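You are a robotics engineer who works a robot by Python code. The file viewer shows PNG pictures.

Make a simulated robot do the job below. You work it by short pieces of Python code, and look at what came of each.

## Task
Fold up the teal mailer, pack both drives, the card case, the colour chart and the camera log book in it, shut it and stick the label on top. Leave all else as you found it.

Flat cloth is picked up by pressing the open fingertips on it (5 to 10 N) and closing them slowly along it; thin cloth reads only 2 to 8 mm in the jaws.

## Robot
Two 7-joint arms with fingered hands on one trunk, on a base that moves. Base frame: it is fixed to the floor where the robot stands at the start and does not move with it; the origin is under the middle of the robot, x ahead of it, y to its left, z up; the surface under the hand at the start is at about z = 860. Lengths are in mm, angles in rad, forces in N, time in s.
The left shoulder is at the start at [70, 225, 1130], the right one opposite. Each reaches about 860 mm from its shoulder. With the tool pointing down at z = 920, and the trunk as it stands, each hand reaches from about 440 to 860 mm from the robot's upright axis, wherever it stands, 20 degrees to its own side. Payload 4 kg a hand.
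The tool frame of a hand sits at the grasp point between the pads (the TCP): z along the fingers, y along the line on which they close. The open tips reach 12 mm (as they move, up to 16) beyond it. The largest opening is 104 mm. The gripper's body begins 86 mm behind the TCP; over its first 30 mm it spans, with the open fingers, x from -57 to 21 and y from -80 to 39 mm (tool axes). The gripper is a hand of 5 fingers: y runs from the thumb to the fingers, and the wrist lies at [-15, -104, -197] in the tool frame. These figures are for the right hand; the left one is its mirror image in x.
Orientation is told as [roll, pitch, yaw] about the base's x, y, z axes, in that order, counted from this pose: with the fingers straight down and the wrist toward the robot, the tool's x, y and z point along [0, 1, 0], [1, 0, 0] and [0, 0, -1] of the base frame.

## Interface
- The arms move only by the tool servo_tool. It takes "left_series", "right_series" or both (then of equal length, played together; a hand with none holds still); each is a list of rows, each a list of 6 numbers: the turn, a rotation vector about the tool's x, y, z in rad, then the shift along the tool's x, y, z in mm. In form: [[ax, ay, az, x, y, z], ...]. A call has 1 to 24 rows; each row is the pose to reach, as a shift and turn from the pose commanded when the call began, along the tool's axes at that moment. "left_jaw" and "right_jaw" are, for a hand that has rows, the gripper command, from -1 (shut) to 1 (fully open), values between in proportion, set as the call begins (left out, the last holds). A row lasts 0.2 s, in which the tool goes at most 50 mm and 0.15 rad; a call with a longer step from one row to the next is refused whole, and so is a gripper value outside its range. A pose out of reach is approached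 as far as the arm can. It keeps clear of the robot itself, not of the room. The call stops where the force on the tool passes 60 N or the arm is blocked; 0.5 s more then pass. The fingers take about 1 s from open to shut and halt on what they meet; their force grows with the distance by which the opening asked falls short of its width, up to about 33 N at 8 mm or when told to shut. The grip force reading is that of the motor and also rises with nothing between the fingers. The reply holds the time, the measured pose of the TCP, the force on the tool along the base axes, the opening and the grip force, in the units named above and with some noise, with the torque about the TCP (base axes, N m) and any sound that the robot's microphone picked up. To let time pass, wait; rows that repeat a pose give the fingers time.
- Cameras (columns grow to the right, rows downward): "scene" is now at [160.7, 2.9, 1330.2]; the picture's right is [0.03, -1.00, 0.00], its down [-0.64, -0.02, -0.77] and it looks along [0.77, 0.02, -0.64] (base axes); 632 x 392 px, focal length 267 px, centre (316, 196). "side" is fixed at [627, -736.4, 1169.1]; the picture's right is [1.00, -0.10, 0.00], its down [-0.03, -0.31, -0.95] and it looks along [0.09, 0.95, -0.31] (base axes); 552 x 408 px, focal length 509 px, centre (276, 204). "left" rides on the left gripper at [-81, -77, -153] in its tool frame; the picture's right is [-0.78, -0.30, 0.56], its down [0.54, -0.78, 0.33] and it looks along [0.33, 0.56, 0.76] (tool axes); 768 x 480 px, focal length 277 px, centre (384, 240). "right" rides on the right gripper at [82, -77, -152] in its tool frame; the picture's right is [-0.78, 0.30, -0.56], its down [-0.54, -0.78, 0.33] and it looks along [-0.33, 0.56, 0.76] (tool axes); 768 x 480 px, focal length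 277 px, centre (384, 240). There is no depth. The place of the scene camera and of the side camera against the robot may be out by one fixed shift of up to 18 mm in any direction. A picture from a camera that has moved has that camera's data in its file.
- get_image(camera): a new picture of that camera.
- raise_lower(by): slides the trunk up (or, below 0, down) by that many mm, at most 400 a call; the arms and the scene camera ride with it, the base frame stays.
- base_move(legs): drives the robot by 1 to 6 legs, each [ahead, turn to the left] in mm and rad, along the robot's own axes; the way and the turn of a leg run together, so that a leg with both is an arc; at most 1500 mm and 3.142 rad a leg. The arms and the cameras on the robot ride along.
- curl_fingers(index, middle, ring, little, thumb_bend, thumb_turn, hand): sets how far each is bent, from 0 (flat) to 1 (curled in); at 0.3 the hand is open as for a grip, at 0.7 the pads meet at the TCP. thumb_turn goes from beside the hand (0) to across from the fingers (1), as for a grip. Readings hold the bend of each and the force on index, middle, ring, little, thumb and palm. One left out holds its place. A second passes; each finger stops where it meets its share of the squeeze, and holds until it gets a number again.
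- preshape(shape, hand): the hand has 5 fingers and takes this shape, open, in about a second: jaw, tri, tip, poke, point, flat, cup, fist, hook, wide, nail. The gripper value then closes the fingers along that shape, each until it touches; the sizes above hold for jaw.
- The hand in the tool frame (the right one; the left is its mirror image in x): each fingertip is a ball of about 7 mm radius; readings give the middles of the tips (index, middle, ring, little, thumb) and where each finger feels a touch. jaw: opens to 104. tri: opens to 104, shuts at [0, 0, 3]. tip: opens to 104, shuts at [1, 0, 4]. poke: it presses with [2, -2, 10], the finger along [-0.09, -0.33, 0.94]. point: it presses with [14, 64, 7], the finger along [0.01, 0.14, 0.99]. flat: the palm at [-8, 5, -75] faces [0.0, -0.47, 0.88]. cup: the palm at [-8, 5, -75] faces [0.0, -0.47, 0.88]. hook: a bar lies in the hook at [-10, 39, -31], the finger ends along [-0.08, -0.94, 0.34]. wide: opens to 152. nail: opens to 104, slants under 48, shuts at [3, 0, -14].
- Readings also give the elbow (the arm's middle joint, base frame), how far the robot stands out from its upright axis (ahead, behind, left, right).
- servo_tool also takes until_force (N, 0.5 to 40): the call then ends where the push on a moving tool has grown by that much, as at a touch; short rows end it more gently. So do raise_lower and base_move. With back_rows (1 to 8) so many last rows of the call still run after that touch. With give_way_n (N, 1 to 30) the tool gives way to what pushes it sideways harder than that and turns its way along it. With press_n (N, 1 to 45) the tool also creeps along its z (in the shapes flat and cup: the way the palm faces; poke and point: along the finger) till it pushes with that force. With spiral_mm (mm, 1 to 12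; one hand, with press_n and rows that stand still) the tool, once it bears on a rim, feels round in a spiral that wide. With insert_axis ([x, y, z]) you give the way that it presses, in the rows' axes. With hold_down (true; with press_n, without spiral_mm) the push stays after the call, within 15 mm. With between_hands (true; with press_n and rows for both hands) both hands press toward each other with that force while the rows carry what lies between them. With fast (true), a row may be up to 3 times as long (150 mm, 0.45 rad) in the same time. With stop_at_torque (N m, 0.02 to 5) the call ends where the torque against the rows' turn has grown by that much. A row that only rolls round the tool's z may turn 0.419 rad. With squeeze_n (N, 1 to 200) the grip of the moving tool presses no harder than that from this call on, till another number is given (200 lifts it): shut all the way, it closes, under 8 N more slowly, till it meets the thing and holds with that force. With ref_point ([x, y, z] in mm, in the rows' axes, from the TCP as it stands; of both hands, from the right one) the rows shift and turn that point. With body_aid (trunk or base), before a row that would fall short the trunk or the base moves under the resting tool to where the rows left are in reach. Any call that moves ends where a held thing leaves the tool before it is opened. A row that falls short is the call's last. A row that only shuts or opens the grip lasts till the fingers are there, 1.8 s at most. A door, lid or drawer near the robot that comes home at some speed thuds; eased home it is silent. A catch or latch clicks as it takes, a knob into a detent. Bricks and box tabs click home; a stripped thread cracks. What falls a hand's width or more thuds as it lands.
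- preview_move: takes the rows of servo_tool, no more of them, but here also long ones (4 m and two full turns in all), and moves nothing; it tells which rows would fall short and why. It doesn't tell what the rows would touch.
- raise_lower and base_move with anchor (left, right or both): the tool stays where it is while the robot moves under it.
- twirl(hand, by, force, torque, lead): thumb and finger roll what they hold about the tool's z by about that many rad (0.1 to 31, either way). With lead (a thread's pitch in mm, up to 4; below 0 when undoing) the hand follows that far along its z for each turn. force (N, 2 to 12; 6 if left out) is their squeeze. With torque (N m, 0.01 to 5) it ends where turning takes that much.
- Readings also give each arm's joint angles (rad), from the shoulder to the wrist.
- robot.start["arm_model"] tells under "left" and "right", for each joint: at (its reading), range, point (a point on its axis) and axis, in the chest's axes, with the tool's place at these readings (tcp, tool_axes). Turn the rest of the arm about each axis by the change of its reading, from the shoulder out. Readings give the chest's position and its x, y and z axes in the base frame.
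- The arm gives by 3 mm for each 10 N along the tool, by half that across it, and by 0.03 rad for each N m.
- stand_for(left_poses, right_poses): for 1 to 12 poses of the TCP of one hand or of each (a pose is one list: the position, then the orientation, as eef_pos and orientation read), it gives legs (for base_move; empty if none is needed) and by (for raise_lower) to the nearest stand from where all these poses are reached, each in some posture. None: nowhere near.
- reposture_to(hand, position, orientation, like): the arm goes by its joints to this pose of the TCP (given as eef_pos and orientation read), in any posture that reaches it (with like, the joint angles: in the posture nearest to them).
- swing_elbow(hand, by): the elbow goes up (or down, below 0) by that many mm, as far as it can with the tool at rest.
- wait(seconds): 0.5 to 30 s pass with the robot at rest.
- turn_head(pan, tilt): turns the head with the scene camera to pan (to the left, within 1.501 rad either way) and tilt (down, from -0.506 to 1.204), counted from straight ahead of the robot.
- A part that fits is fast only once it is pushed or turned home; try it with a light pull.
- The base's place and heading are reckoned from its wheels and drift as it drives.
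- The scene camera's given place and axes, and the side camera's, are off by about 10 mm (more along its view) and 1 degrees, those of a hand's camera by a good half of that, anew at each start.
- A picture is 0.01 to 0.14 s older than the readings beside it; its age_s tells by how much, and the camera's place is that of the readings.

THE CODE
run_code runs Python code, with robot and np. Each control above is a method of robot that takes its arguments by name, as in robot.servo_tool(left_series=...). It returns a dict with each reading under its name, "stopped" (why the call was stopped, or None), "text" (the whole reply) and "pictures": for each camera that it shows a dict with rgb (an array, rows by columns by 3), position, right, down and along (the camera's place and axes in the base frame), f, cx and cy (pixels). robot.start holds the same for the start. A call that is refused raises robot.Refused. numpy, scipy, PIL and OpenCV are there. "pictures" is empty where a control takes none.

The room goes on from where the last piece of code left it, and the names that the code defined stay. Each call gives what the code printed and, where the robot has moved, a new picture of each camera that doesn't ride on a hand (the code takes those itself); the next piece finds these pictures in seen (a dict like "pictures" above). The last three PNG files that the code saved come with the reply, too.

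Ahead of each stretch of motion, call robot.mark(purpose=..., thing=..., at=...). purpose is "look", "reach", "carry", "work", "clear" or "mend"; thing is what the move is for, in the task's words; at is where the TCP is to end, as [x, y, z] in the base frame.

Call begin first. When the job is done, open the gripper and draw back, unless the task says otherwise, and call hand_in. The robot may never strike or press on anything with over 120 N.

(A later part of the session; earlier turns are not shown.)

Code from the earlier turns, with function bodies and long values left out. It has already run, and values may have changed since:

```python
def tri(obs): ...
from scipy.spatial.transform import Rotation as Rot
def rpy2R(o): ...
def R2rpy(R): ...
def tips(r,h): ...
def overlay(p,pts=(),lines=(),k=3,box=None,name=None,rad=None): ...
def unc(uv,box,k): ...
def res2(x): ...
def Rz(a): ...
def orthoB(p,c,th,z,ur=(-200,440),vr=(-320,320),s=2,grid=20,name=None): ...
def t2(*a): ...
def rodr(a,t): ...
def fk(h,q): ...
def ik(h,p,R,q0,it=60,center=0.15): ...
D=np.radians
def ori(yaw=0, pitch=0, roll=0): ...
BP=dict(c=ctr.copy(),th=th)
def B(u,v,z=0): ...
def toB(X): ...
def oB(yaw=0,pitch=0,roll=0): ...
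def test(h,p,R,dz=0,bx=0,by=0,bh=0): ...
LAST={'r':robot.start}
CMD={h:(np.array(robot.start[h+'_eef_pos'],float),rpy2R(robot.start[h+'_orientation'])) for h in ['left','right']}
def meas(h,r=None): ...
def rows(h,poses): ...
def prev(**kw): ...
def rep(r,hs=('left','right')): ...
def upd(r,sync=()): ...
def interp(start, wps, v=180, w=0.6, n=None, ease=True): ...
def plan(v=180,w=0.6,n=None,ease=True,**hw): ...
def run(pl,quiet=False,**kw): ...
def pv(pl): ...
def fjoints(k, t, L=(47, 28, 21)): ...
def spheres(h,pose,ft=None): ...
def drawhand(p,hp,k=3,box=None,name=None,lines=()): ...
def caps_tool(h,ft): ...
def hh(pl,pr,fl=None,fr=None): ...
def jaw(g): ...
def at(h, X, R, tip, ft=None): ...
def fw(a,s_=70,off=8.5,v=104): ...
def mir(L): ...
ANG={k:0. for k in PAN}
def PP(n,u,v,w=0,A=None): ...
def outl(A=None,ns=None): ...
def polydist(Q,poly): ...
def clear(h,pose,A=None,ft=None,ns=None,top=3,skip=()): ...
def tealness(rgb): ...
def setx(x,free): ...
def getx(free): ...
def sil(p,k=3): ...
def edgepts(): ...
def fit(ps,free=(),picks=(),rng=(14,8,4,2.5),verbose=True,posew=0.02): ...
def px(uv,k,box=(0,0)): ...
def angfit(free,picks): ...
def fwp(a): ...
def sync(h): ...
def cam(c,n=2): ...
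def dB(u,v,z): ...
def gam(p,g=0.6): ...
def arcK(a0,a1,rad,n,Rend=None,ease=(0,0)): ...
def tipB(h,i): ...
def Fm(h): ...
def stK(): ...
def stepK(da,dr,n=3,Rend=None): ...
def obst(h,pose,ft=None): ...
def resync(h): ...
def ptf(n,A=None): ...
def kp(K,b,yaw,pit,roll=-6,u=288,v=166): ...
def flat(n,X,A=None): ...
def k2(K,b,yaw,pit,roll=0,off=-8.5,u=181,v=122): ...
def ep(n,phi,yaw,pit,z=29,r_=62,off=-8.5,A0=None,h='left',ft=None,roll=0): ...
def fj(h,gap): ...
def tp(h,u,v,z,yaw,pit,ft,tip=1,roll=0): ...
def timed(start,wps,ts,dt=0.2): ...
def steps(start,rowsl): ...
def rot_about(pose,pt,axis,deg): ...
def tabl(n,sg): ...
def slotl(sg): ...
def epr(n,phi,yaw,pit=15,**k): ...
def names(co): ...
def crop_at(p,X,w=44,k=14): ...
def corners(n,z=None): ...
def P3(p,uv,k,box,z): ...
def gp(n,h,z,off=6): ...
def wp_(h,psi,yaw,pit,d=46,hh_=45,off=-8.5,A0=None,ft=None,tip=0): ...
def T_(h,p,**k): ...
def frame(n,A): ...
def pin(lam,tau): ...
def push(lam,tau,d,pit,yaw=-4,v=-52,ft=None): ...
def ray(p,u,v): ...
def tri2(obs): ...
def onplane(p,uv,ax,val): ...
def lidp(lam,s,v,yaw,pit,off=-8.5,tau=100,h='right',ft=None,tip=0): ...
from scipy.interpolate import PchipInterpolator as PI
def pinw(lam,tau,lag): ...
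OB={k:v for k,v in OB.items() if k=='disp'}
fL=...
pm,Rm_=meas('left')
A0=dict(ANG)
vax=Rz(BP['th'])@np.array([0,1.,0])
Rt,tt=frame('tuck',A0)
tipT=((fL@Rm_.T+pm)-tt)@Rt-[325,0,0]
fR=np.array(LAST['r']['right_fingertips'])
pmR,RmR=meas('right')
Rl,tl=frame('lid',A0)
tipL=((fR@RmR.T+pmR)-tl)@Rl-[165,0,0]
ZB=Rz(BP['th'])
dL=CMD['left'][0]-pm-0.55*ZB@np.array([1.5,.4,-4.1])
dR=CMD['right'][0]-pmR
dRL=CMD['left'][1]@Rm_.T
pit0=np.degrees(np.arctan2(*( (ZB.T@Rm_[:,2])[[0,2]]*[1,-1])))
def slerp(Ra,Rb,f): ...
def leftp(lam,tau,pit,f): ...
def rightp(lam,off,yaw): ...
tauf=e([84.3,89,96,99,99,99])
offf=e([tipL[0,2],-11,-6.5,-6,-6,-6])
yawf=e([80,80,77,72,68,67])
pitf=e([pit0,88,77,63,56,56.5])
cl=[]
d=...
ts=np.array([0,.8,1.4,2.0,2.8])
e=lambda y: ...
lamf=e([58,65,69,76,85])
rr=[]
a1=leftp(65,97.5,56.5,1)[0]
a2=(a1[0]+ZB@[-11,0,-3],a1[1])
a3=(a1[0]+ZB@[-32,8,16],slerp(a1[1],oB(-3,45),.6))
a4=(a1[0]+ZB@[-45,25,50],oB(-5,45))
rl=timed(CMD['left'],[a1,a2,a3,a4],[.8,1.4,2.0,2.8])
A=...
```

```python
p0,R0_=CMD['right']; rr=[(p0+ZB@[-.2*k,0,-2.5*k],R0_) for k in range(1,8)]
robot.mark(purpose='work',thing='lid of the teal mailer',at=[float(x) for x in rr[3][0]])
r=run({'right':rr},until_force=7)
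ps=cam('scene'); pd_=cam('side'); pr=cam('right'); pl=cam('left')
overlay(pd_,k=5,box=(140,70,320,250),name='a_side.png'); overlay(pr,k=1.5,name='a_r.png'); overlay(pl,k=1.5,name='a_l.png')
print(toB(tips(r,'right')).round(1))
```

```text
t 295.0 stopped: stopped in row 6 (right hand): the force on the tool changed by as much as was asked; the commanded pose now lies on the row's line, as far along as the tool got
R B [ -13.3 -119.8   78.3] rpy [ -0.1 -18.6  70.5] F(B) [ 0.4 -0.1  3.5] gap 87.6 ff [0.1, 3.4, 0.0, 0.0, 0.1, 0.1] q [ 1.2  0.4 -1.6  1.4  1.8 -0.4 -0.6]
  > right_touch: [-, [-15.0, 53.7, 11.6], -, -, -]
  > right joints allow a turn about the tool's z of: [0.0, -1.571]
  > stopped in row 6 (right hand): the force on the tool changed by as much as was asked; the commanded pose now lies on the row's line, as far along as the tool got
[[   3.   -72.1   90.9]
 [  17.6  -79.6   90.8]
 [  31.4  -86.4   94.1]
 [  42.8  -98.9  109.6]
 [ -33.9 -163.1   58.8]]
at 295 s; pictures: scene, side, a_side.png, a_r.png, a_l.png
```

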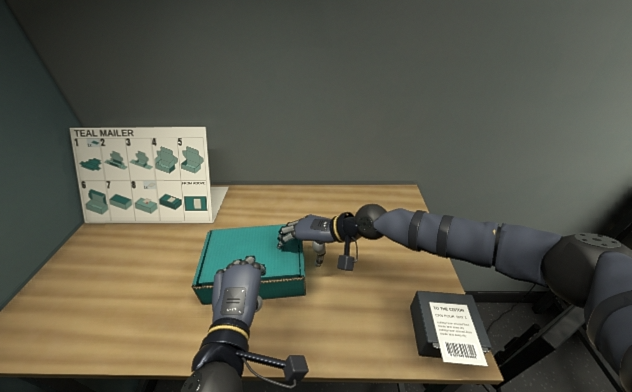

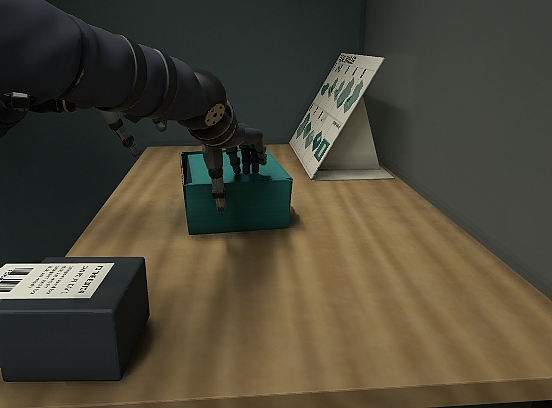

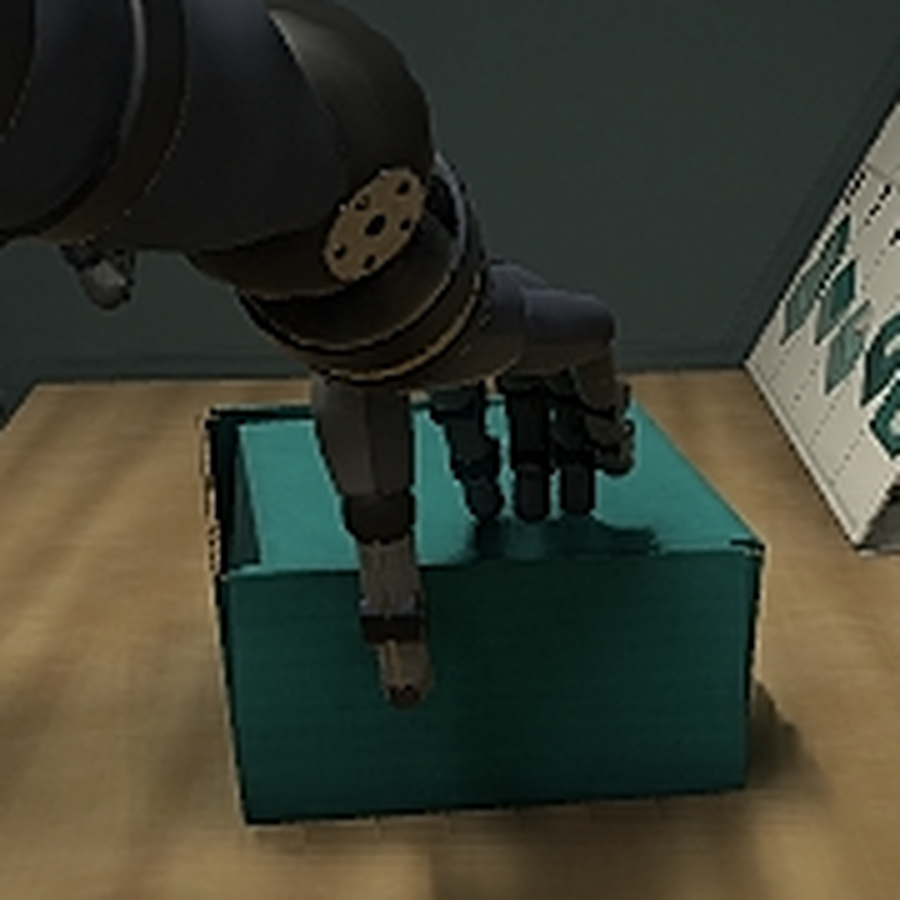

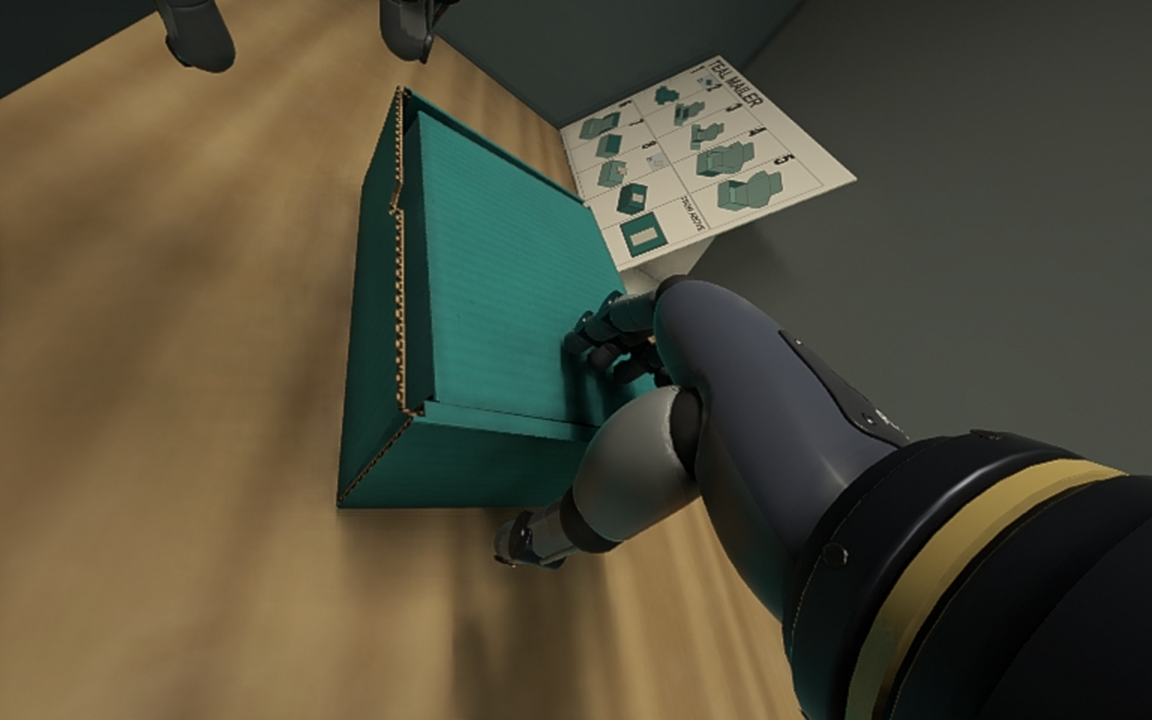

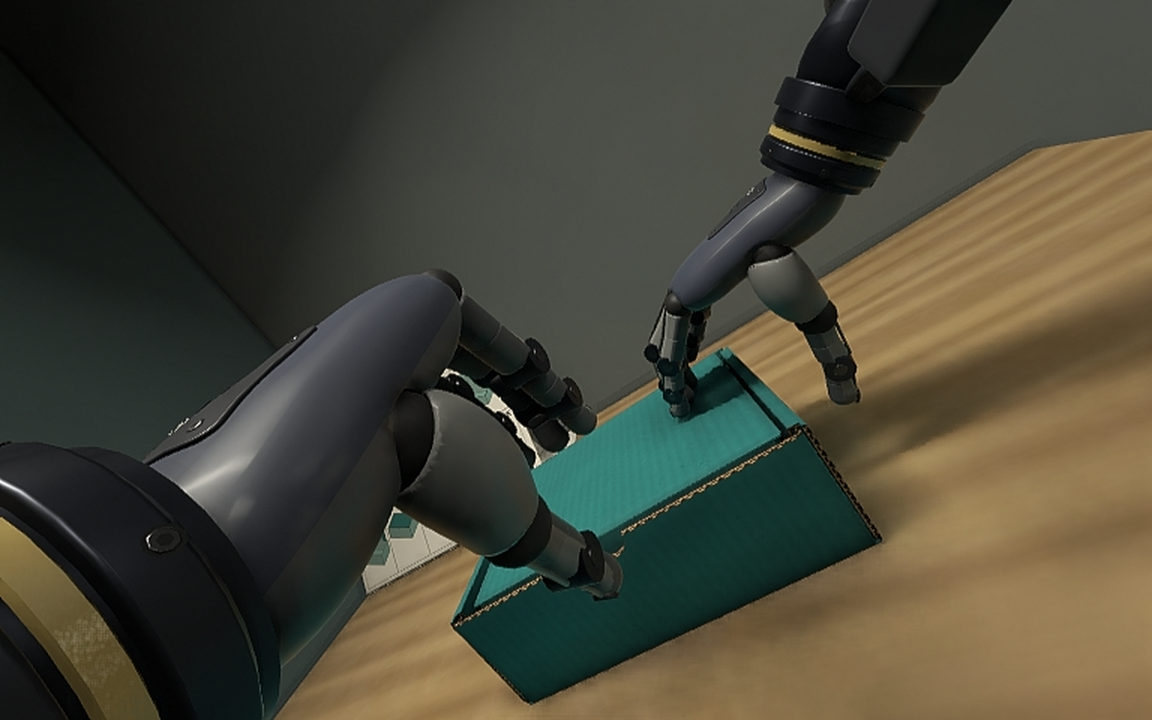

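```python
p0,R0_=CMD['right']; rr=[(p0+ZB@[-.02*z*z/2,-.03*z*z/2,z],R0_) for z in (1.5,3,5,8,12,18,25,31,35)]
robot.mark(purpose='clear',thing='lid of the teal mailer',at=[float(x) for x in rr[-1][0]])
r=run({'right':rr})
ps=cam('scene'); pd_=cam('side'); pr=cam('right'); pl=cam('left')
overlay(pd_,k=5,box=(140,70,320,250),name='a_side.png'); overlay(pr,k=1.5,name='a_r.png'); overlay(pl,k=1.5,name='a_l.png')
print(toB(tips(r,'right')).round(1))
```

```text
t 298.1 stopped: None
R B [ -26.5 -139.7  113.9] rpy [  0.2 -18.1  70.5] F(B) [ 0.1 -0.4 -0.2] gap 87.3 ff [0.1, 0.0, 0.0, 0.1, 0.0, 0.0] q [ 1.3  0.5 -1.6  1.5  1.7 -0.4 -0.5]
  > right joints allow a turn about the tool's z of: [0.0, -2.443]
[[ -10.1  -92.   126.1]
 [   4.5  -99.4  125.9]
 [  18.4 -106.2  129.1]
 [  29.9 -118.6  144.7]
 [ -47.3 -183.2   94.8]]
at 298 s; pictures: scene, side, a_side.png, a_r.png, a_l.png
```

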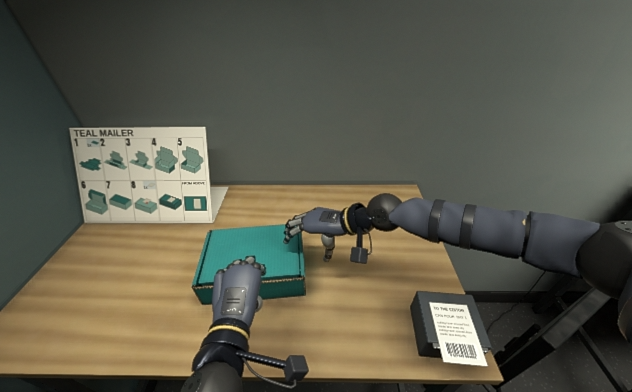

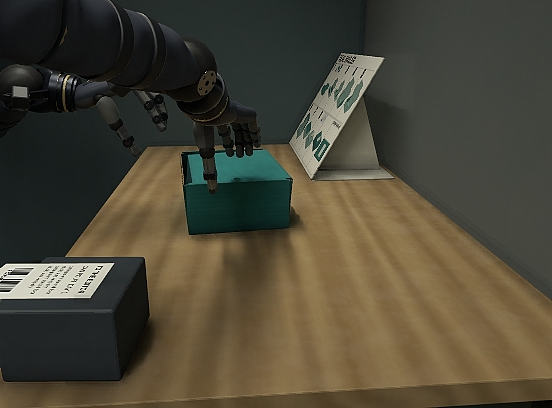

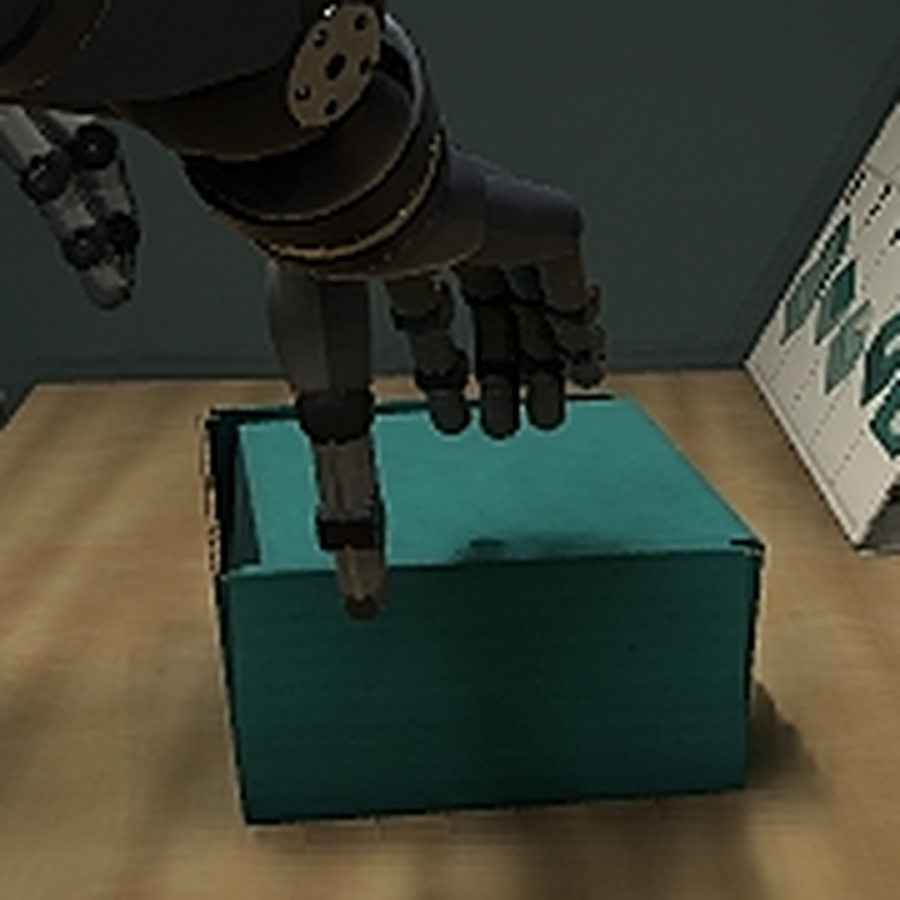

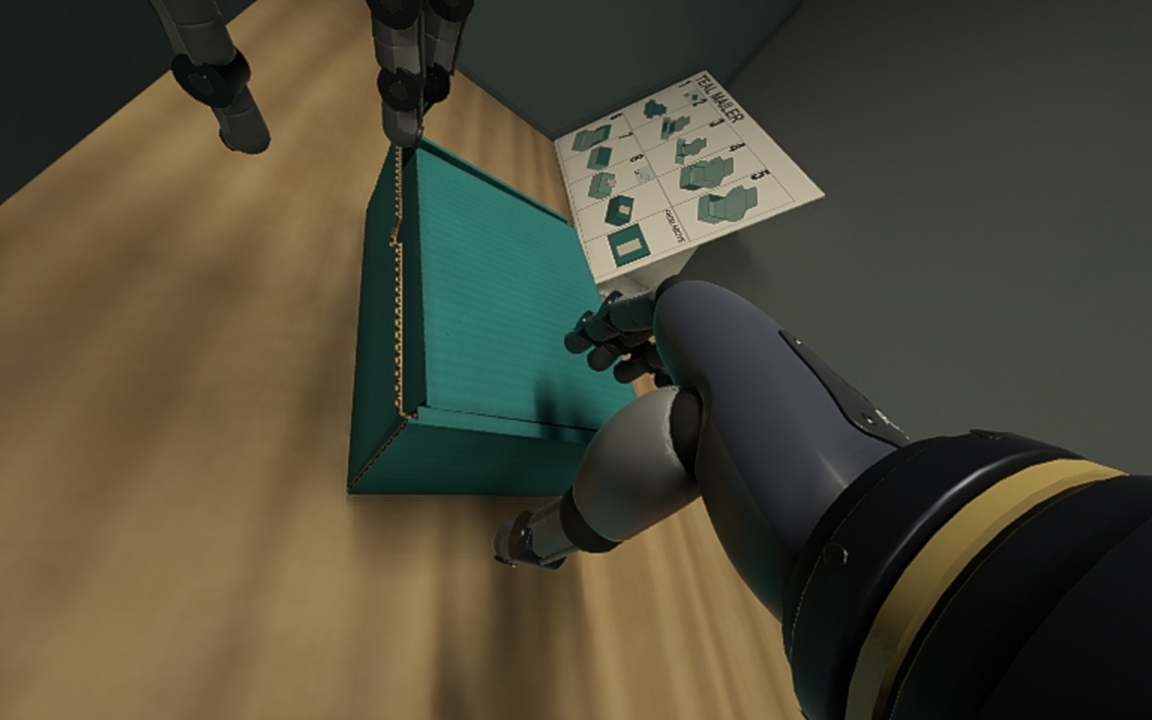

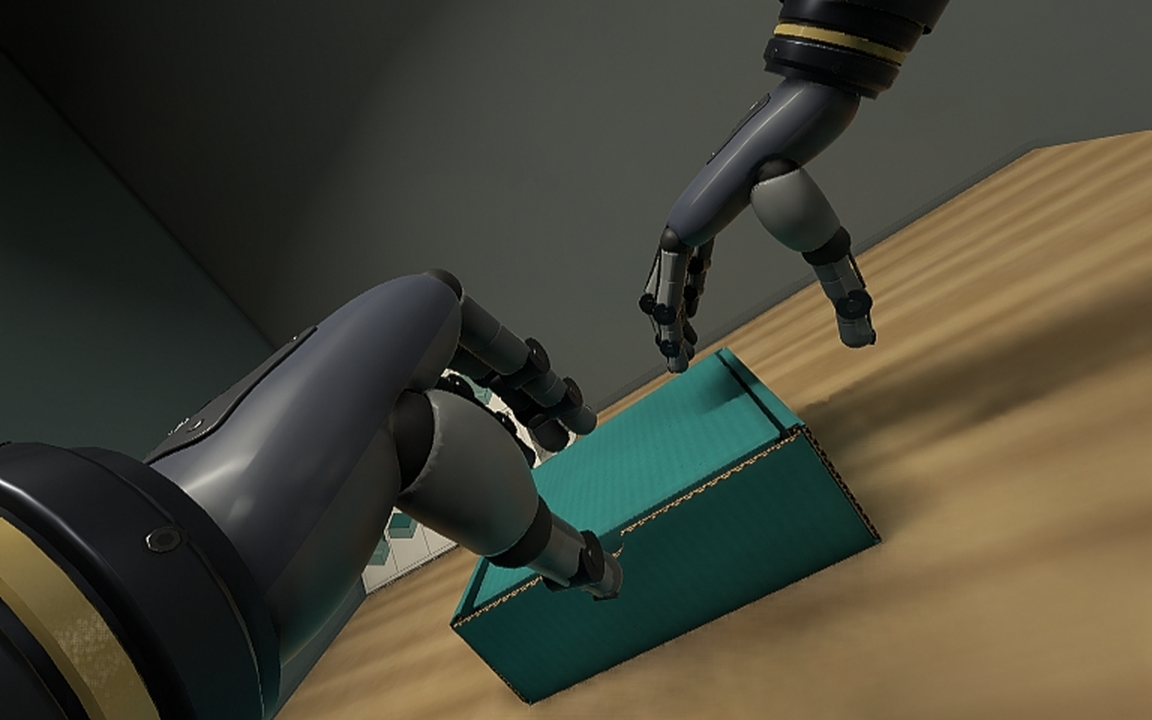

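```python
ps=cam('scene',4); pd_=cam('side',4); pr=cam('right',4)
overlay(ps,k=9,box=(75,170,220,228),name='a_r.png')
bs=(400,280,510,380); bd=(0,245,160,390)
overlay(ps,k=9,box=bs,name='a_scene.png'); overlay(pd_,k=6,box=bd,name='a_side.png')
```

```text
at 298 s; pictures: a_r.png, a_scene.png, a_side.png
```

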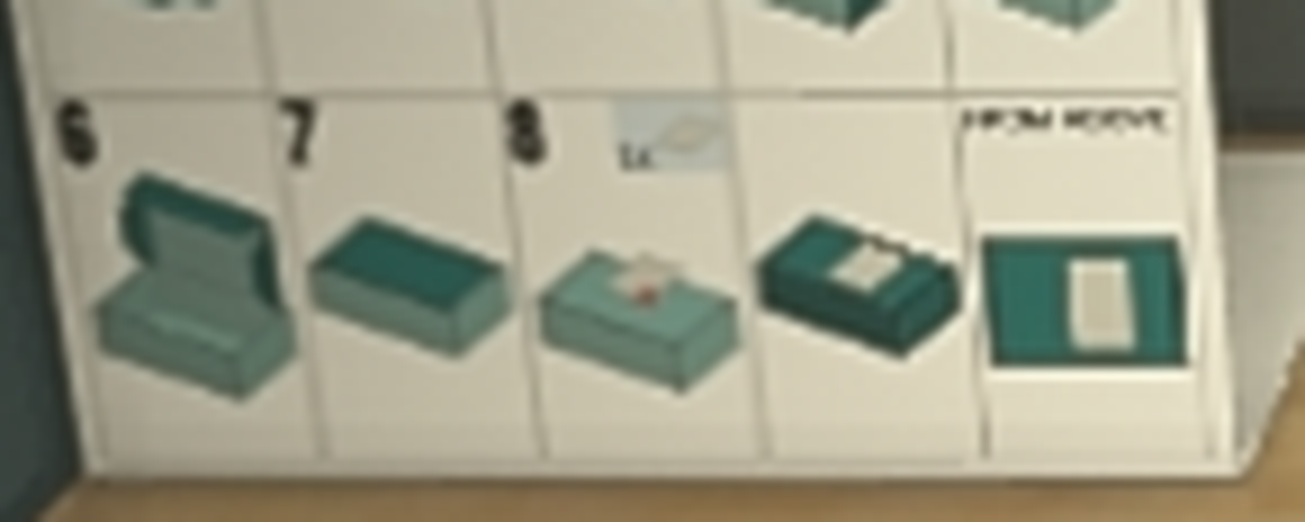

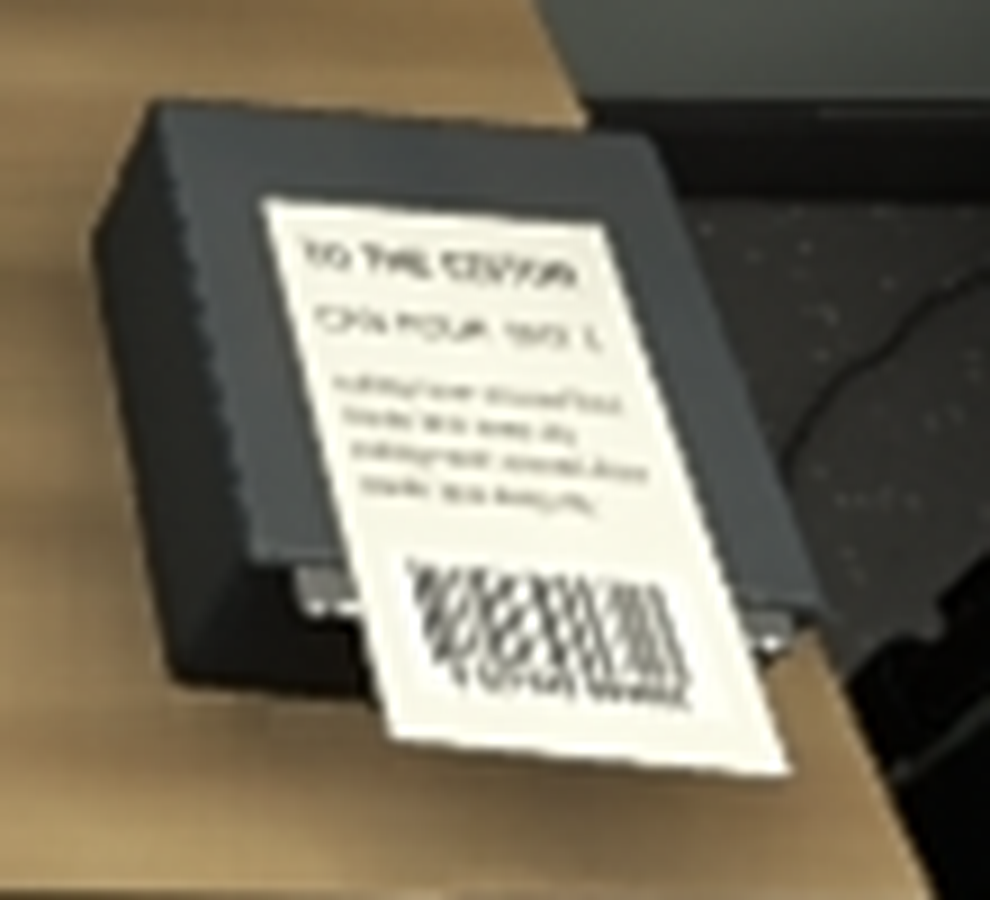

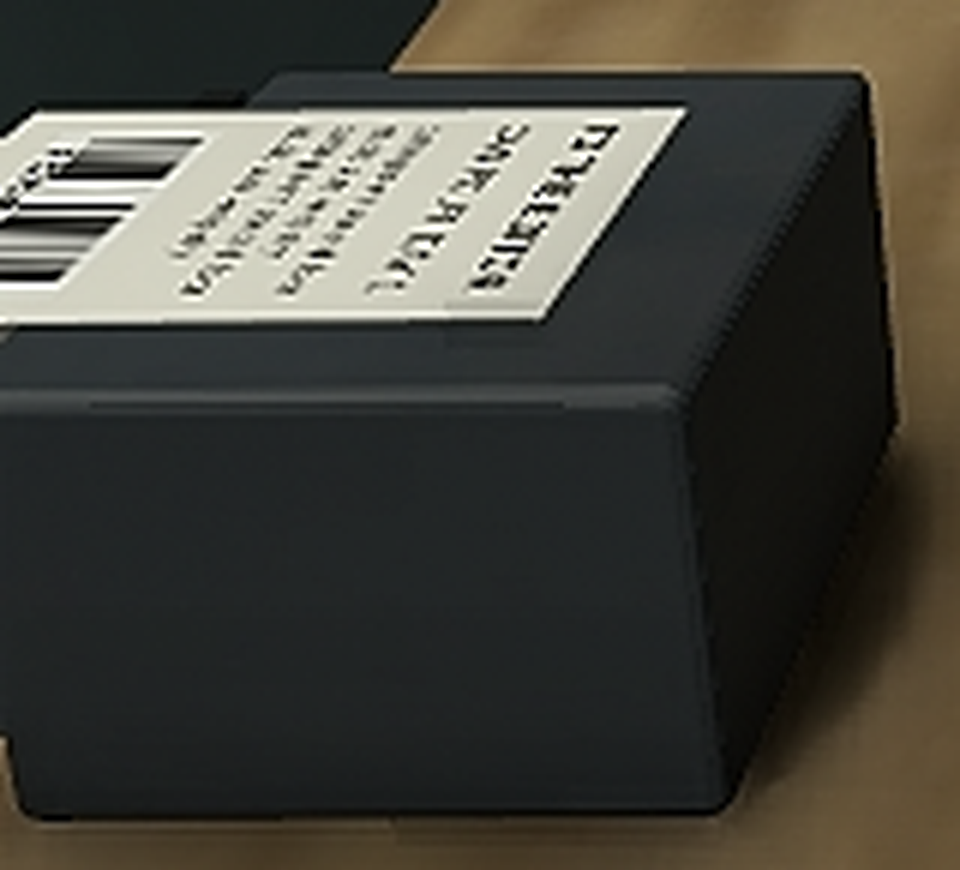

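```python
def T2(*obs):
    X,e=tri([(p,*uv) for p,uv in obs]); return X.round(1),e
print('FL',T2((ps,px((262,199),9,bs)),(pd_,px((688,108),6,bd))))
print('FR',T2((ps,px((603,226),9,bs)),(pd_,px((543,320),6,bd))))
print('NL',T2((ps,px((390,738),9,bs)),(pd_,px((38,111),6,bd))))
print('disp FL',T2((ps,px((155,101),9,bs)),(pd_,px((865,73),6,bd))),'FR',T2((ps,px((652,138),9,bs)),(pd_,px((688,400),6,bd))))
for z in (934,937):
    print(z,'scene',[P3(ps,q,9,bs,z)[:2].round(1) for q in [(262,199),(603,226),(390,738),(793,774)]],'bar',[P3(ps,q,9,bs,z-2)[:2].round(1) for q in [(303,612),(785,650)]],'disp near',[P3(ps,q,9,bs,z)[:2].round(1) for q in [(252,558),(825,608)]])
    print(z,'side',[P3(pd_,q,6,bd,z)[:2].round(1) for q in [(688,108),(543,320),(38,111)]])
print('foot',P3(ps,(180,685),9,bs,860).round(1),P3(ps,(93,240),9,bs,860).round(1),P3(pd_,(25,820),6,bd,860).round(1),P3(pd_,(728,815),6,bd,860).round(1))
print(LAST['r']['text'][:1500])
```

```text
FL (array([ 506. , -230.8,  935.7]), [array([-0.4, -0.8]), array([-1.5,  0.7])])
FR (array([ 499.8, -308.4,  935.9]), [array([-0.7, -1. ]), array([-2.4,  1.1])])
NL (array([ 391.4, -220.1,  935.4]), [array([-0.8, -1.1]), array([-2. ,  0.6])])
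disp FL (array([ 533.4, -213.5,  933.4]), [array([-0.5, -0.9]), array([-1.7,  1. ])]) FR (array([ 524.7, -331.1,  933.3]), [array([-1. , -1.4]), array([-3.6,  1.8])])
934 scene [array([ 505.2, -231.9]), array([ 498.5, -310.1]), array([ 390.1, -221.4]), array([ 383.8, -299.4])] bar [array([ 414.4, -212.4]), array([ 407.3, -309.9])] disp near [array([ 424.4, -204.3]), array([ 414.7, -321. ])]
934 side [array([ 506.2, -225.1]), array([ 500.3, -302.8]), array([ 391.4, -215.6])]
937 scene [array([ 503.6, -230.6]), array([ 496.9, -308.3]), array([ 389.1, -220.2]), array([ 382.9, -297.8])] bar [array([ 413.3, -211.2]), array([ 406.2, -308.2])] disp near [array([ 423.2, -203.2]), array([ 413.6, -319.2])]
937 side [array([ 507.9, -231.9]), array([ 502.1, -308.5]), array([ 394.6, -222.4])]
foot [ 425.2 -207.   860. ] [ 533.3 -215.1  860. ] [ 418.1 -317.7  860. ] [ 525.8 -326.5  860. ]
time_s: 298.1
left_eef_pos: [513.0, 121.0, 1022.8]
left_orientation: [0.003, -0.789, 0.01]
left_wrist_force: [1.2, 1.1, 0.1]
left_wrist_torque: [-0.04, -0.03, 0.03]
left_finger_gap: 48.0
left_finger_force: 0.0
left_shape: fingers
left_bend: [0.7, 0.71, 0.72, 0.72, 0.34, 1.0]
left_finger forces: [0.1, 0.1, 0.0, 0.0, 0.0, 0.0]
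left_fingertips: [[-5.5, 2.8, 4.5], [9.7, 2.5, 4.2], [27.8, 0.5, -0.4], [43.0, -0.3, -13.4], [6.5, -57.5, 0.7]]
left_joint angles: [-0.131, 0.45, -0.693, 2.34, -0.878, -1.002, 1.037]
left_elbow: [102.2, 358.4, 997.0]
right_eef_pos: [618.5, 32.3, 973.9]
right_orientation: [0.003, -0.316, 1.23]
right_wrist_force: [0.1, -0.4, -0.2]
right_wrist_torque: [-0.01, -0.02, -0.01]
right_finger_gap: 87.3
right_finger_force: 0.2
right_shape: jaw
right_bend: [0.36, 0.36, 0.36, 0.37, 0.37, 0.98]
right_finger forces: [0.1, 0.0, 0.0, 0.1, 0.0, 0.0]
right_fingertips: [[5.3, 51.5, 4.0], [-11.1, 50.9, 4.0], [-26.5, 51.6, 0.8], [-42.1, 50.4, -16.0], [0.4, -51.7, 3.2]]
right_joint angles: [1.262, 0.515, -1.649, 1.506, 1.737, -0.408, -0.51]
right_elbow: [409.5, -367.9, 1205.2]
right joints allow a turn about the tool's z of: [0.0, -2.443]
trunk travel left (down, up): [-794.0, 146.0]
robot x, y, heading: [60.3, -1.5, -0.007]
stands out: [625.0, 270.0, 433.0, 440.0]
chest position: [57.4, -0.1, 1300.5]
chest axes: [[1.0, -0.0031, -0.0001], [0.0031, 1.0, 0.0001], [0.0001, -0.0001, 1.0]]
head pan, tilt: [0.026, 0.695]
at 298 s; pictures: none, as the robot has not moved
```

```python
ANG.update(K=87,F=86.5,lid=93.8,tuck=85); BP['c']=np.array([632.5,173.9]); fit([ps,pd_,pr],['K','F'],rng=(5,3,2.5)); print(toB(PP('lid',325,0,0)).round(1),toB(PP('lid',165,0,0)).round(1))
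ZB=Rz(BP['th']); vax=ZB@np.array([0,1.,0])
LB={'th':-5.2,'near':np.array([387.2,-259.4,936.])}; ZL=Rz(D(LB['th']))
fS=fj('right',0)
def grasp(yr,lat,dep=12,pit=87):
    R=ori(LB['th']+yr,pit)@rodr(np.array([0,0,1.]),D(RZS)); return (LB['near']+ZL@[dep,lat,0]-R@[0,0,3.5],R)
RZS=0
def lay(g,tilt,gapz=0,uc=6,vc=-18):
    # label frame: origin at the middle of the near edge
    Rl=rodr(vax,D(tilt))@ZB; far=B(uc+57.5,vc,84.5+gapz); o=far-Rl@[115,0,0]
    return (o+Rl@ZL.T@(g[0]-LB['near']),Rl@ZL.T@g[1])
for yr in (0,15,25,35,45):
    g=grasp(yr,-10); q,e,mg,pts=test('right',g[0],g[1],170,60,0); print('yr',yr,'grasp',np.round(e,1),np.round(mg,2),np.round(q,1))
    for tilt in (16,22):
        p=lay(g,tilt); q,e,mg,pts=test('right',p[0],p[1],170,60,0); print('    tilt',tilt,toB(p[0]).round(0),np.round(e,1),np.round(mg,2),np.round(q,1),clear('right',p,None,fS,top=2),clear('right',p,None,fj('right',20),top=1),pts[3].round(0))
```

```text
fit [632.7 174.8   5.6] {'K': 86.9, 'F': 87.4} n [212, 278, 159] med 0.44 picks []
[-73.5  -0.   81.9] [86.5  0.  83.9]
yr 0 grasp 0.0 0.34 [-0.3  0.8 -1.   1.7 -2.1 -1.7  2.4]
    tilt 16 [-39. -28. 114.] 0.0 0.32 [ 0.5 -0.1 -1.4  1.2 -1.5 -1.2  1.9] [(10, 'F', 'th2'), (10, 'lid', 'th2')] [(3, 'lid', 'th2')] [ 277. -179. 1007.]
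    tilt 22 [-35. -28. 125.] 0.0 0.34 [ 0.5 -0.1 -1.3  1.3 -1.4 -1.2  1.7] [(23, 'lid', 'th2'), (25, 'tuck', 'th2')] [(15, 'lid', 'th3')] [ 282. -186. 1008.]
yr 15 grasp 0.0 0.34 [-0.2  0.9 -1.1  1.6 -2.1 -1.7  2.6]
    tilt 16 [-39. -29. 114.] 0.0 0.47 [ 0.5  0.1 -1.4  1.3 -1.6 -1.   2.1] [(10, 'F', 'th2'), (10, 'lid', 'th2')] [(3, 'lid', 'th2')] [ 285. -227. 1007.]
    tilt 22 [-35. -29. 125.] 0.0 0.48 [ 0.5  0.1 -1.3  1.4 -1.4 -0.9  1.9] [(23, 'lid', 'th2'), (24, 'tuck', 'th2')] [(15, 'lid', 'th3')] [ 283. -232. 1006.]
yr 25 grasp 0.0 0.25 [-0.1  1.  -1.2  1.6 -2.2 -1.7  2.8]
    tilt 16 [-39. -29. 114.] 0.0 0.54 [ 0.5  0.1 -1.4  1.3 -1.7 -0.9  2.3] [(9, 'F', 'th2'), (9, 'lid', 'th2')] [(3, 'lid', 'th2')] [ 294. -252. 1013.]
    tilt 22 [-35. -29. 124.] 0.0 0.55 [ 0.5  0.1 -1.2  1.5 -1.5 -0.8  2.1] [(22, 'lid', 'th2'), (24, 'tuck', 'th2')] [(15, 'lid', 'th3')] [ 279. -254. 1006.]
yr 35 grasp 0.0 0.54 [-0.5  0.1  0.3  1.5 -0.4  1.4  0.8]
    tilt 16 [-38. -30. 114.] 0.0 0.45 [ 0.6  0.2 -1.4  1.3 -1.8 -0.9  2.6] [(8, 'F', 'th2'), (9, 'lid', 'th2')] [(2, 'lid', 'th2')] [ 317. -272. 1031.]
    tilt 22 [-35. -30. 124.] 0.0 0.57 [ 0.5  0.2 -1.3  1.4 -1.7 -0.7  2.4] [(21, 'lid', 'th2'), (23, 'F', 'th1')] [(15, 'lid', 'th2')] [ 296. -275. 1018.]
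yr 45 grasp 0.0 0.54 [-0.5  0.3  0.3  1.4 -0.4  1.5  0.9]
    tilt 16 [-38. -30. 114.] 0.0 0.27 [ 0.1 -0.1 -0.5  1.3 -0.6  0.6  0.8] [(3, 'F', 'th1'), (7, 'lid', 'th2')] [(2, 'F', 'th1')] [ 192. -172.  979.]
    tilt 22 [-34. -30. 124.] 0.0 0.29 [ 0.1 -0.1 -0.5  1.4 -0.7  0.4  0.9] [(19, 'F', 'th1'), (20, 'lid', 'th2')] [(14, 'lid', 'th2')] [ 190. -178.  977.]
at 298 s; pictures: none, as the robot has not moved
```

```python
g=grasp(18,-6,pit=86); adir=ZL@np.array([np.cos(D(10)),np.sin(D(10)),0])
pre=(g[0]-adir*36,g[1])
W=[(np.array([545,-45,1005.]),ori(58,30)),(np.array([420,-165,1000.]),ori(34,60)),(np.array([358,-245,952.]),ori(17,82)),pre]
rr=timed(CMD['right'],W,[.8,1.9,2.9,3.6]); print(steps(CMD['right'],rr))
OB['disp']=([405,-332,860],[534,-203,937]); OB['label']=([384,-309,934],[505,-220,937])
for i in range(1,len(rr),2):
    f_=fj('right',87 if i<4 else 36); print(rr[i][0].round(0),clear('right',rr[i],None,f_,top=1),obst('right',rr[i],f_),hh(CMD['left'],rr[i],fL,f_))
print(obst('right',pre,fj('right',36)),obst('right',g,fj('right',36)))
pv({'right':rr+[g]})
```

```text
(np.float64(37.2), np.float64(0.134))
[592.   5. 989.] [(50, 'IR', 'md3')] [(150, 'disp', 'arm'), (160, 'label', 'wrist')] (90, 'ix2', 'ix2')
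[ 545.  -45. 1005.] [(84, 'PR', 'ix3')] [(116, 'disp', 'th2'), (132, 'label', 'th2')] (111, 'ix2', 'ix3')
[ 498.  -89. 1004.] [(115, 'table', 'th3')] [(96, 'disp', 'th2'), (102, 'label', 'arm')] (156, 'cam', 'cam')
[ 449. -135. 1002.] [(110, 'table', 'th3')] [(60, 'disp', 'th2'), (72, 'label', 'th2')] (163, 'cam', 'ix1')
[ 412. -174.  998.] [(105, 'table', 'th3')] [(36, 'disp', 'th3'), (42, 'label', 'th2')] (187, 'cam', 'ix2')
[ 379. -210.  979.] [(85, 'table', 'th3')] [(11, 'label', 'th3'), (24, 'disp', 'th3')] (221, 'cam', 'ix2')
[ 359. -240.  956.] [(328, 'F', 'ix3')] [(16, 'label', 'th3'), (37, 'disp', 'th3')] (255, 'cam', 'ix2')
[ 359. -260.  943.] [(345, 'F', 'ix3')] [(21, 'label', 'th3'), (35, 'disp', 'th3')] (278, 'cam', 'ix2')
[ 359. -270.  936.] [(353, 'SR', 'ix3')] [(20, 'label', 'md3'), (34, 'disp', 'th3')] (290, 'cam', 'ix2')
[(20, 'label', 'md3'), (34, 'disp', 'th3')] [(-2, 'disp', 'th3'), (16, 'label', 'md3')]
every row is in reach
at 298 s; pictures: scene, side
```

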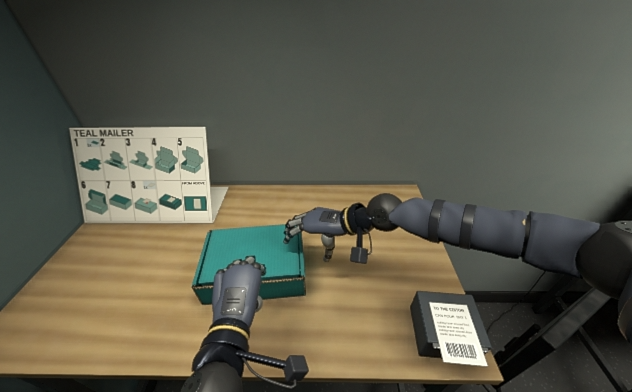

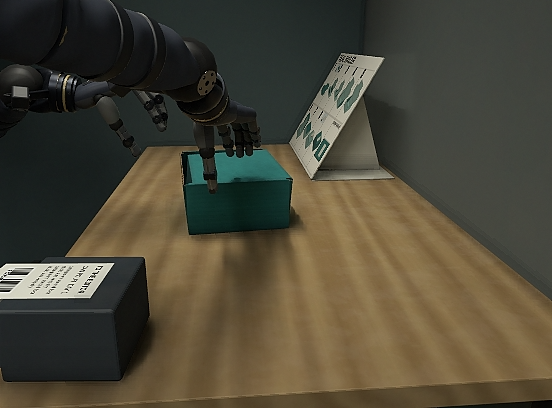

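```python
W=[(np.array([540,-42,1005.]),ori(58,30)),(np.array([405,-152,1003.]),ori(34,60)),(np.array([352,-243,952.]),ori(17,82)),pre]
rr=timed(CMD['right'],W,[.8,1.9,2.9,3.6]); print(steps(CMD['right'],rr),min(obst('right',p,fj('right',40))[0] for p in rr))
robot.mark(purpose='reach',thing='label',at=[float(x) for x in pre[0]])
r=run({'right':rr},right_jaw=jaw(36))
ps=cam('scene'); pd_=cam('side'); pr=cam('right',3)
def labq(o=None,R=None):
    o=LB['near'] if o is None else o; R=ZL if R is None else R
    return [[o+R@np.array(q,float) for q in [(0,39,0),(115,39,0),(115,-39,0),(0,-39,0),(0,39,0)]]]
overlay(pr,lines=labq(),k=2,name='a_r.png'); overlay(ps,lines=labq(),k=6,box=(380,270,540,392),name='a_scene.png'); print(np.round(r['right_fingertips'],1))
```

```text
(np.float64(37.7), np.float64(0.134)) (18, 'label', 'th3')
!! lag right [-1.1 -1.8  6.7]
t 302.3 stopped: None
R B [-316.7 -417.9   82.9] rpy [ -5.6 -85.3  18.3] F(B) [-0.2  0.  -0.2] gap 36.5 ff [0.0, 0.0, 0.0, 0.0, 0.0, 0.0] q [-0.8  0.2  0.1  1.7  0.   1.2  0.3]
  > right joints allow a turn about the tool's z of: [1.745, -2.443]
[[  6.2  24.8   4.3]
 [-11.4  25.3   3.8]
 [-27.3  26.    0.1]
 [-43.4  28.2 -12.6]
 [ -0.1 -25.6   3.1]]
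at 302 s; pictures: scene, side, a_r.png, a_scene.png
```

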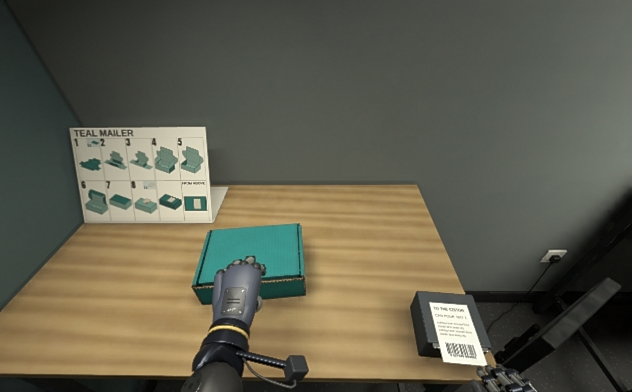

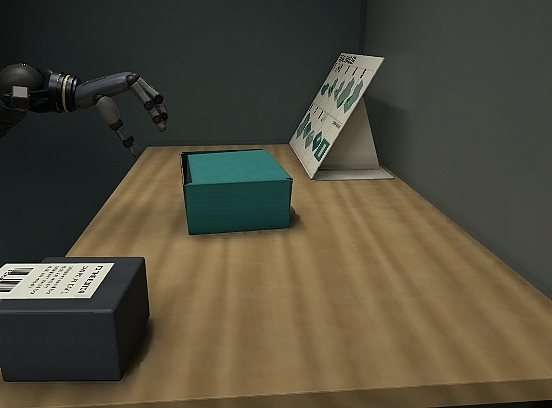

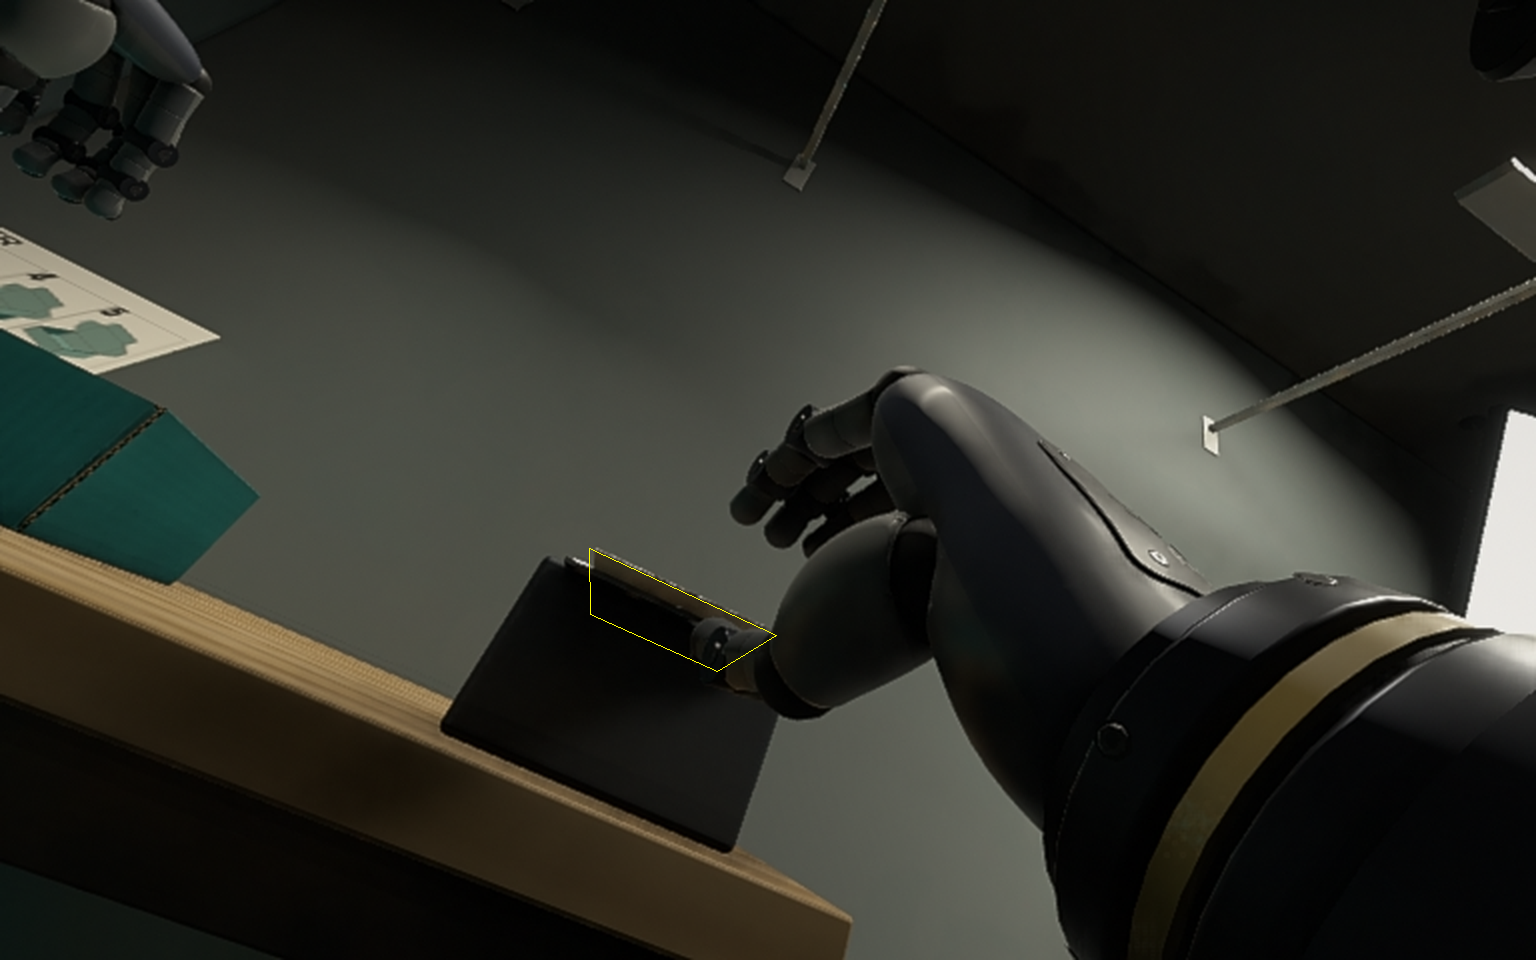

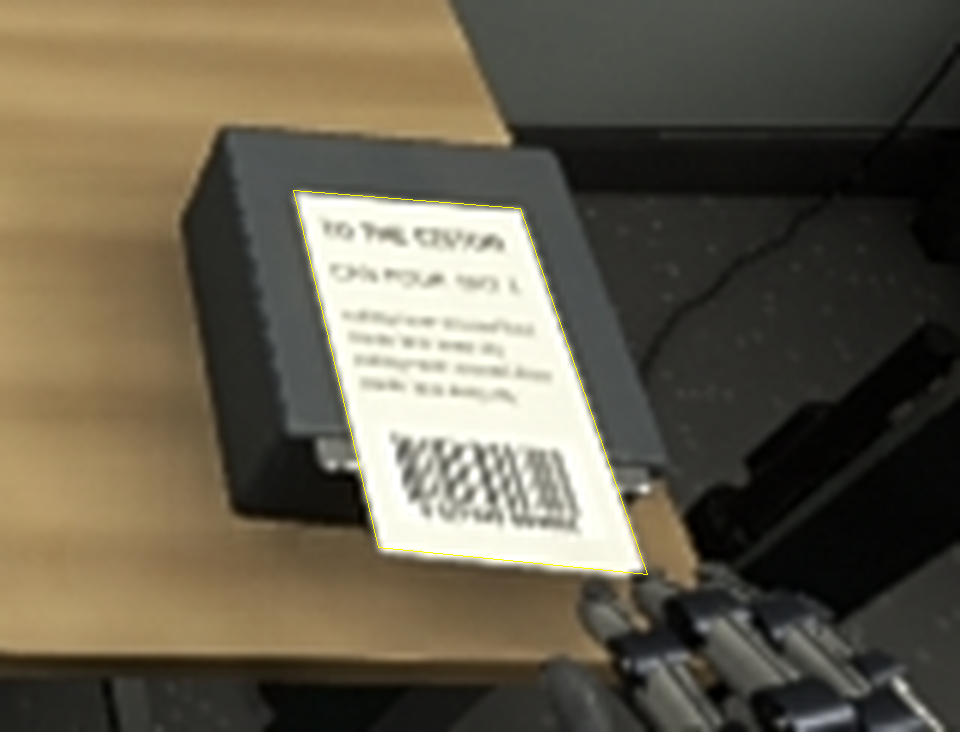

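```python
resync('right'); br=(265,255,405,355)
q=dict(pr); q['rgb']=(255*(pr['rgb']/255.)**.55).astype(np.uint8)
overlay(q,k=9,box=br,name='a_r.png'); overlay(q,lines=labq(),k=9,box=br,name='a_r2.png')
```

```text
at 302 s; pictures: a_r.png, a_r2.png
```

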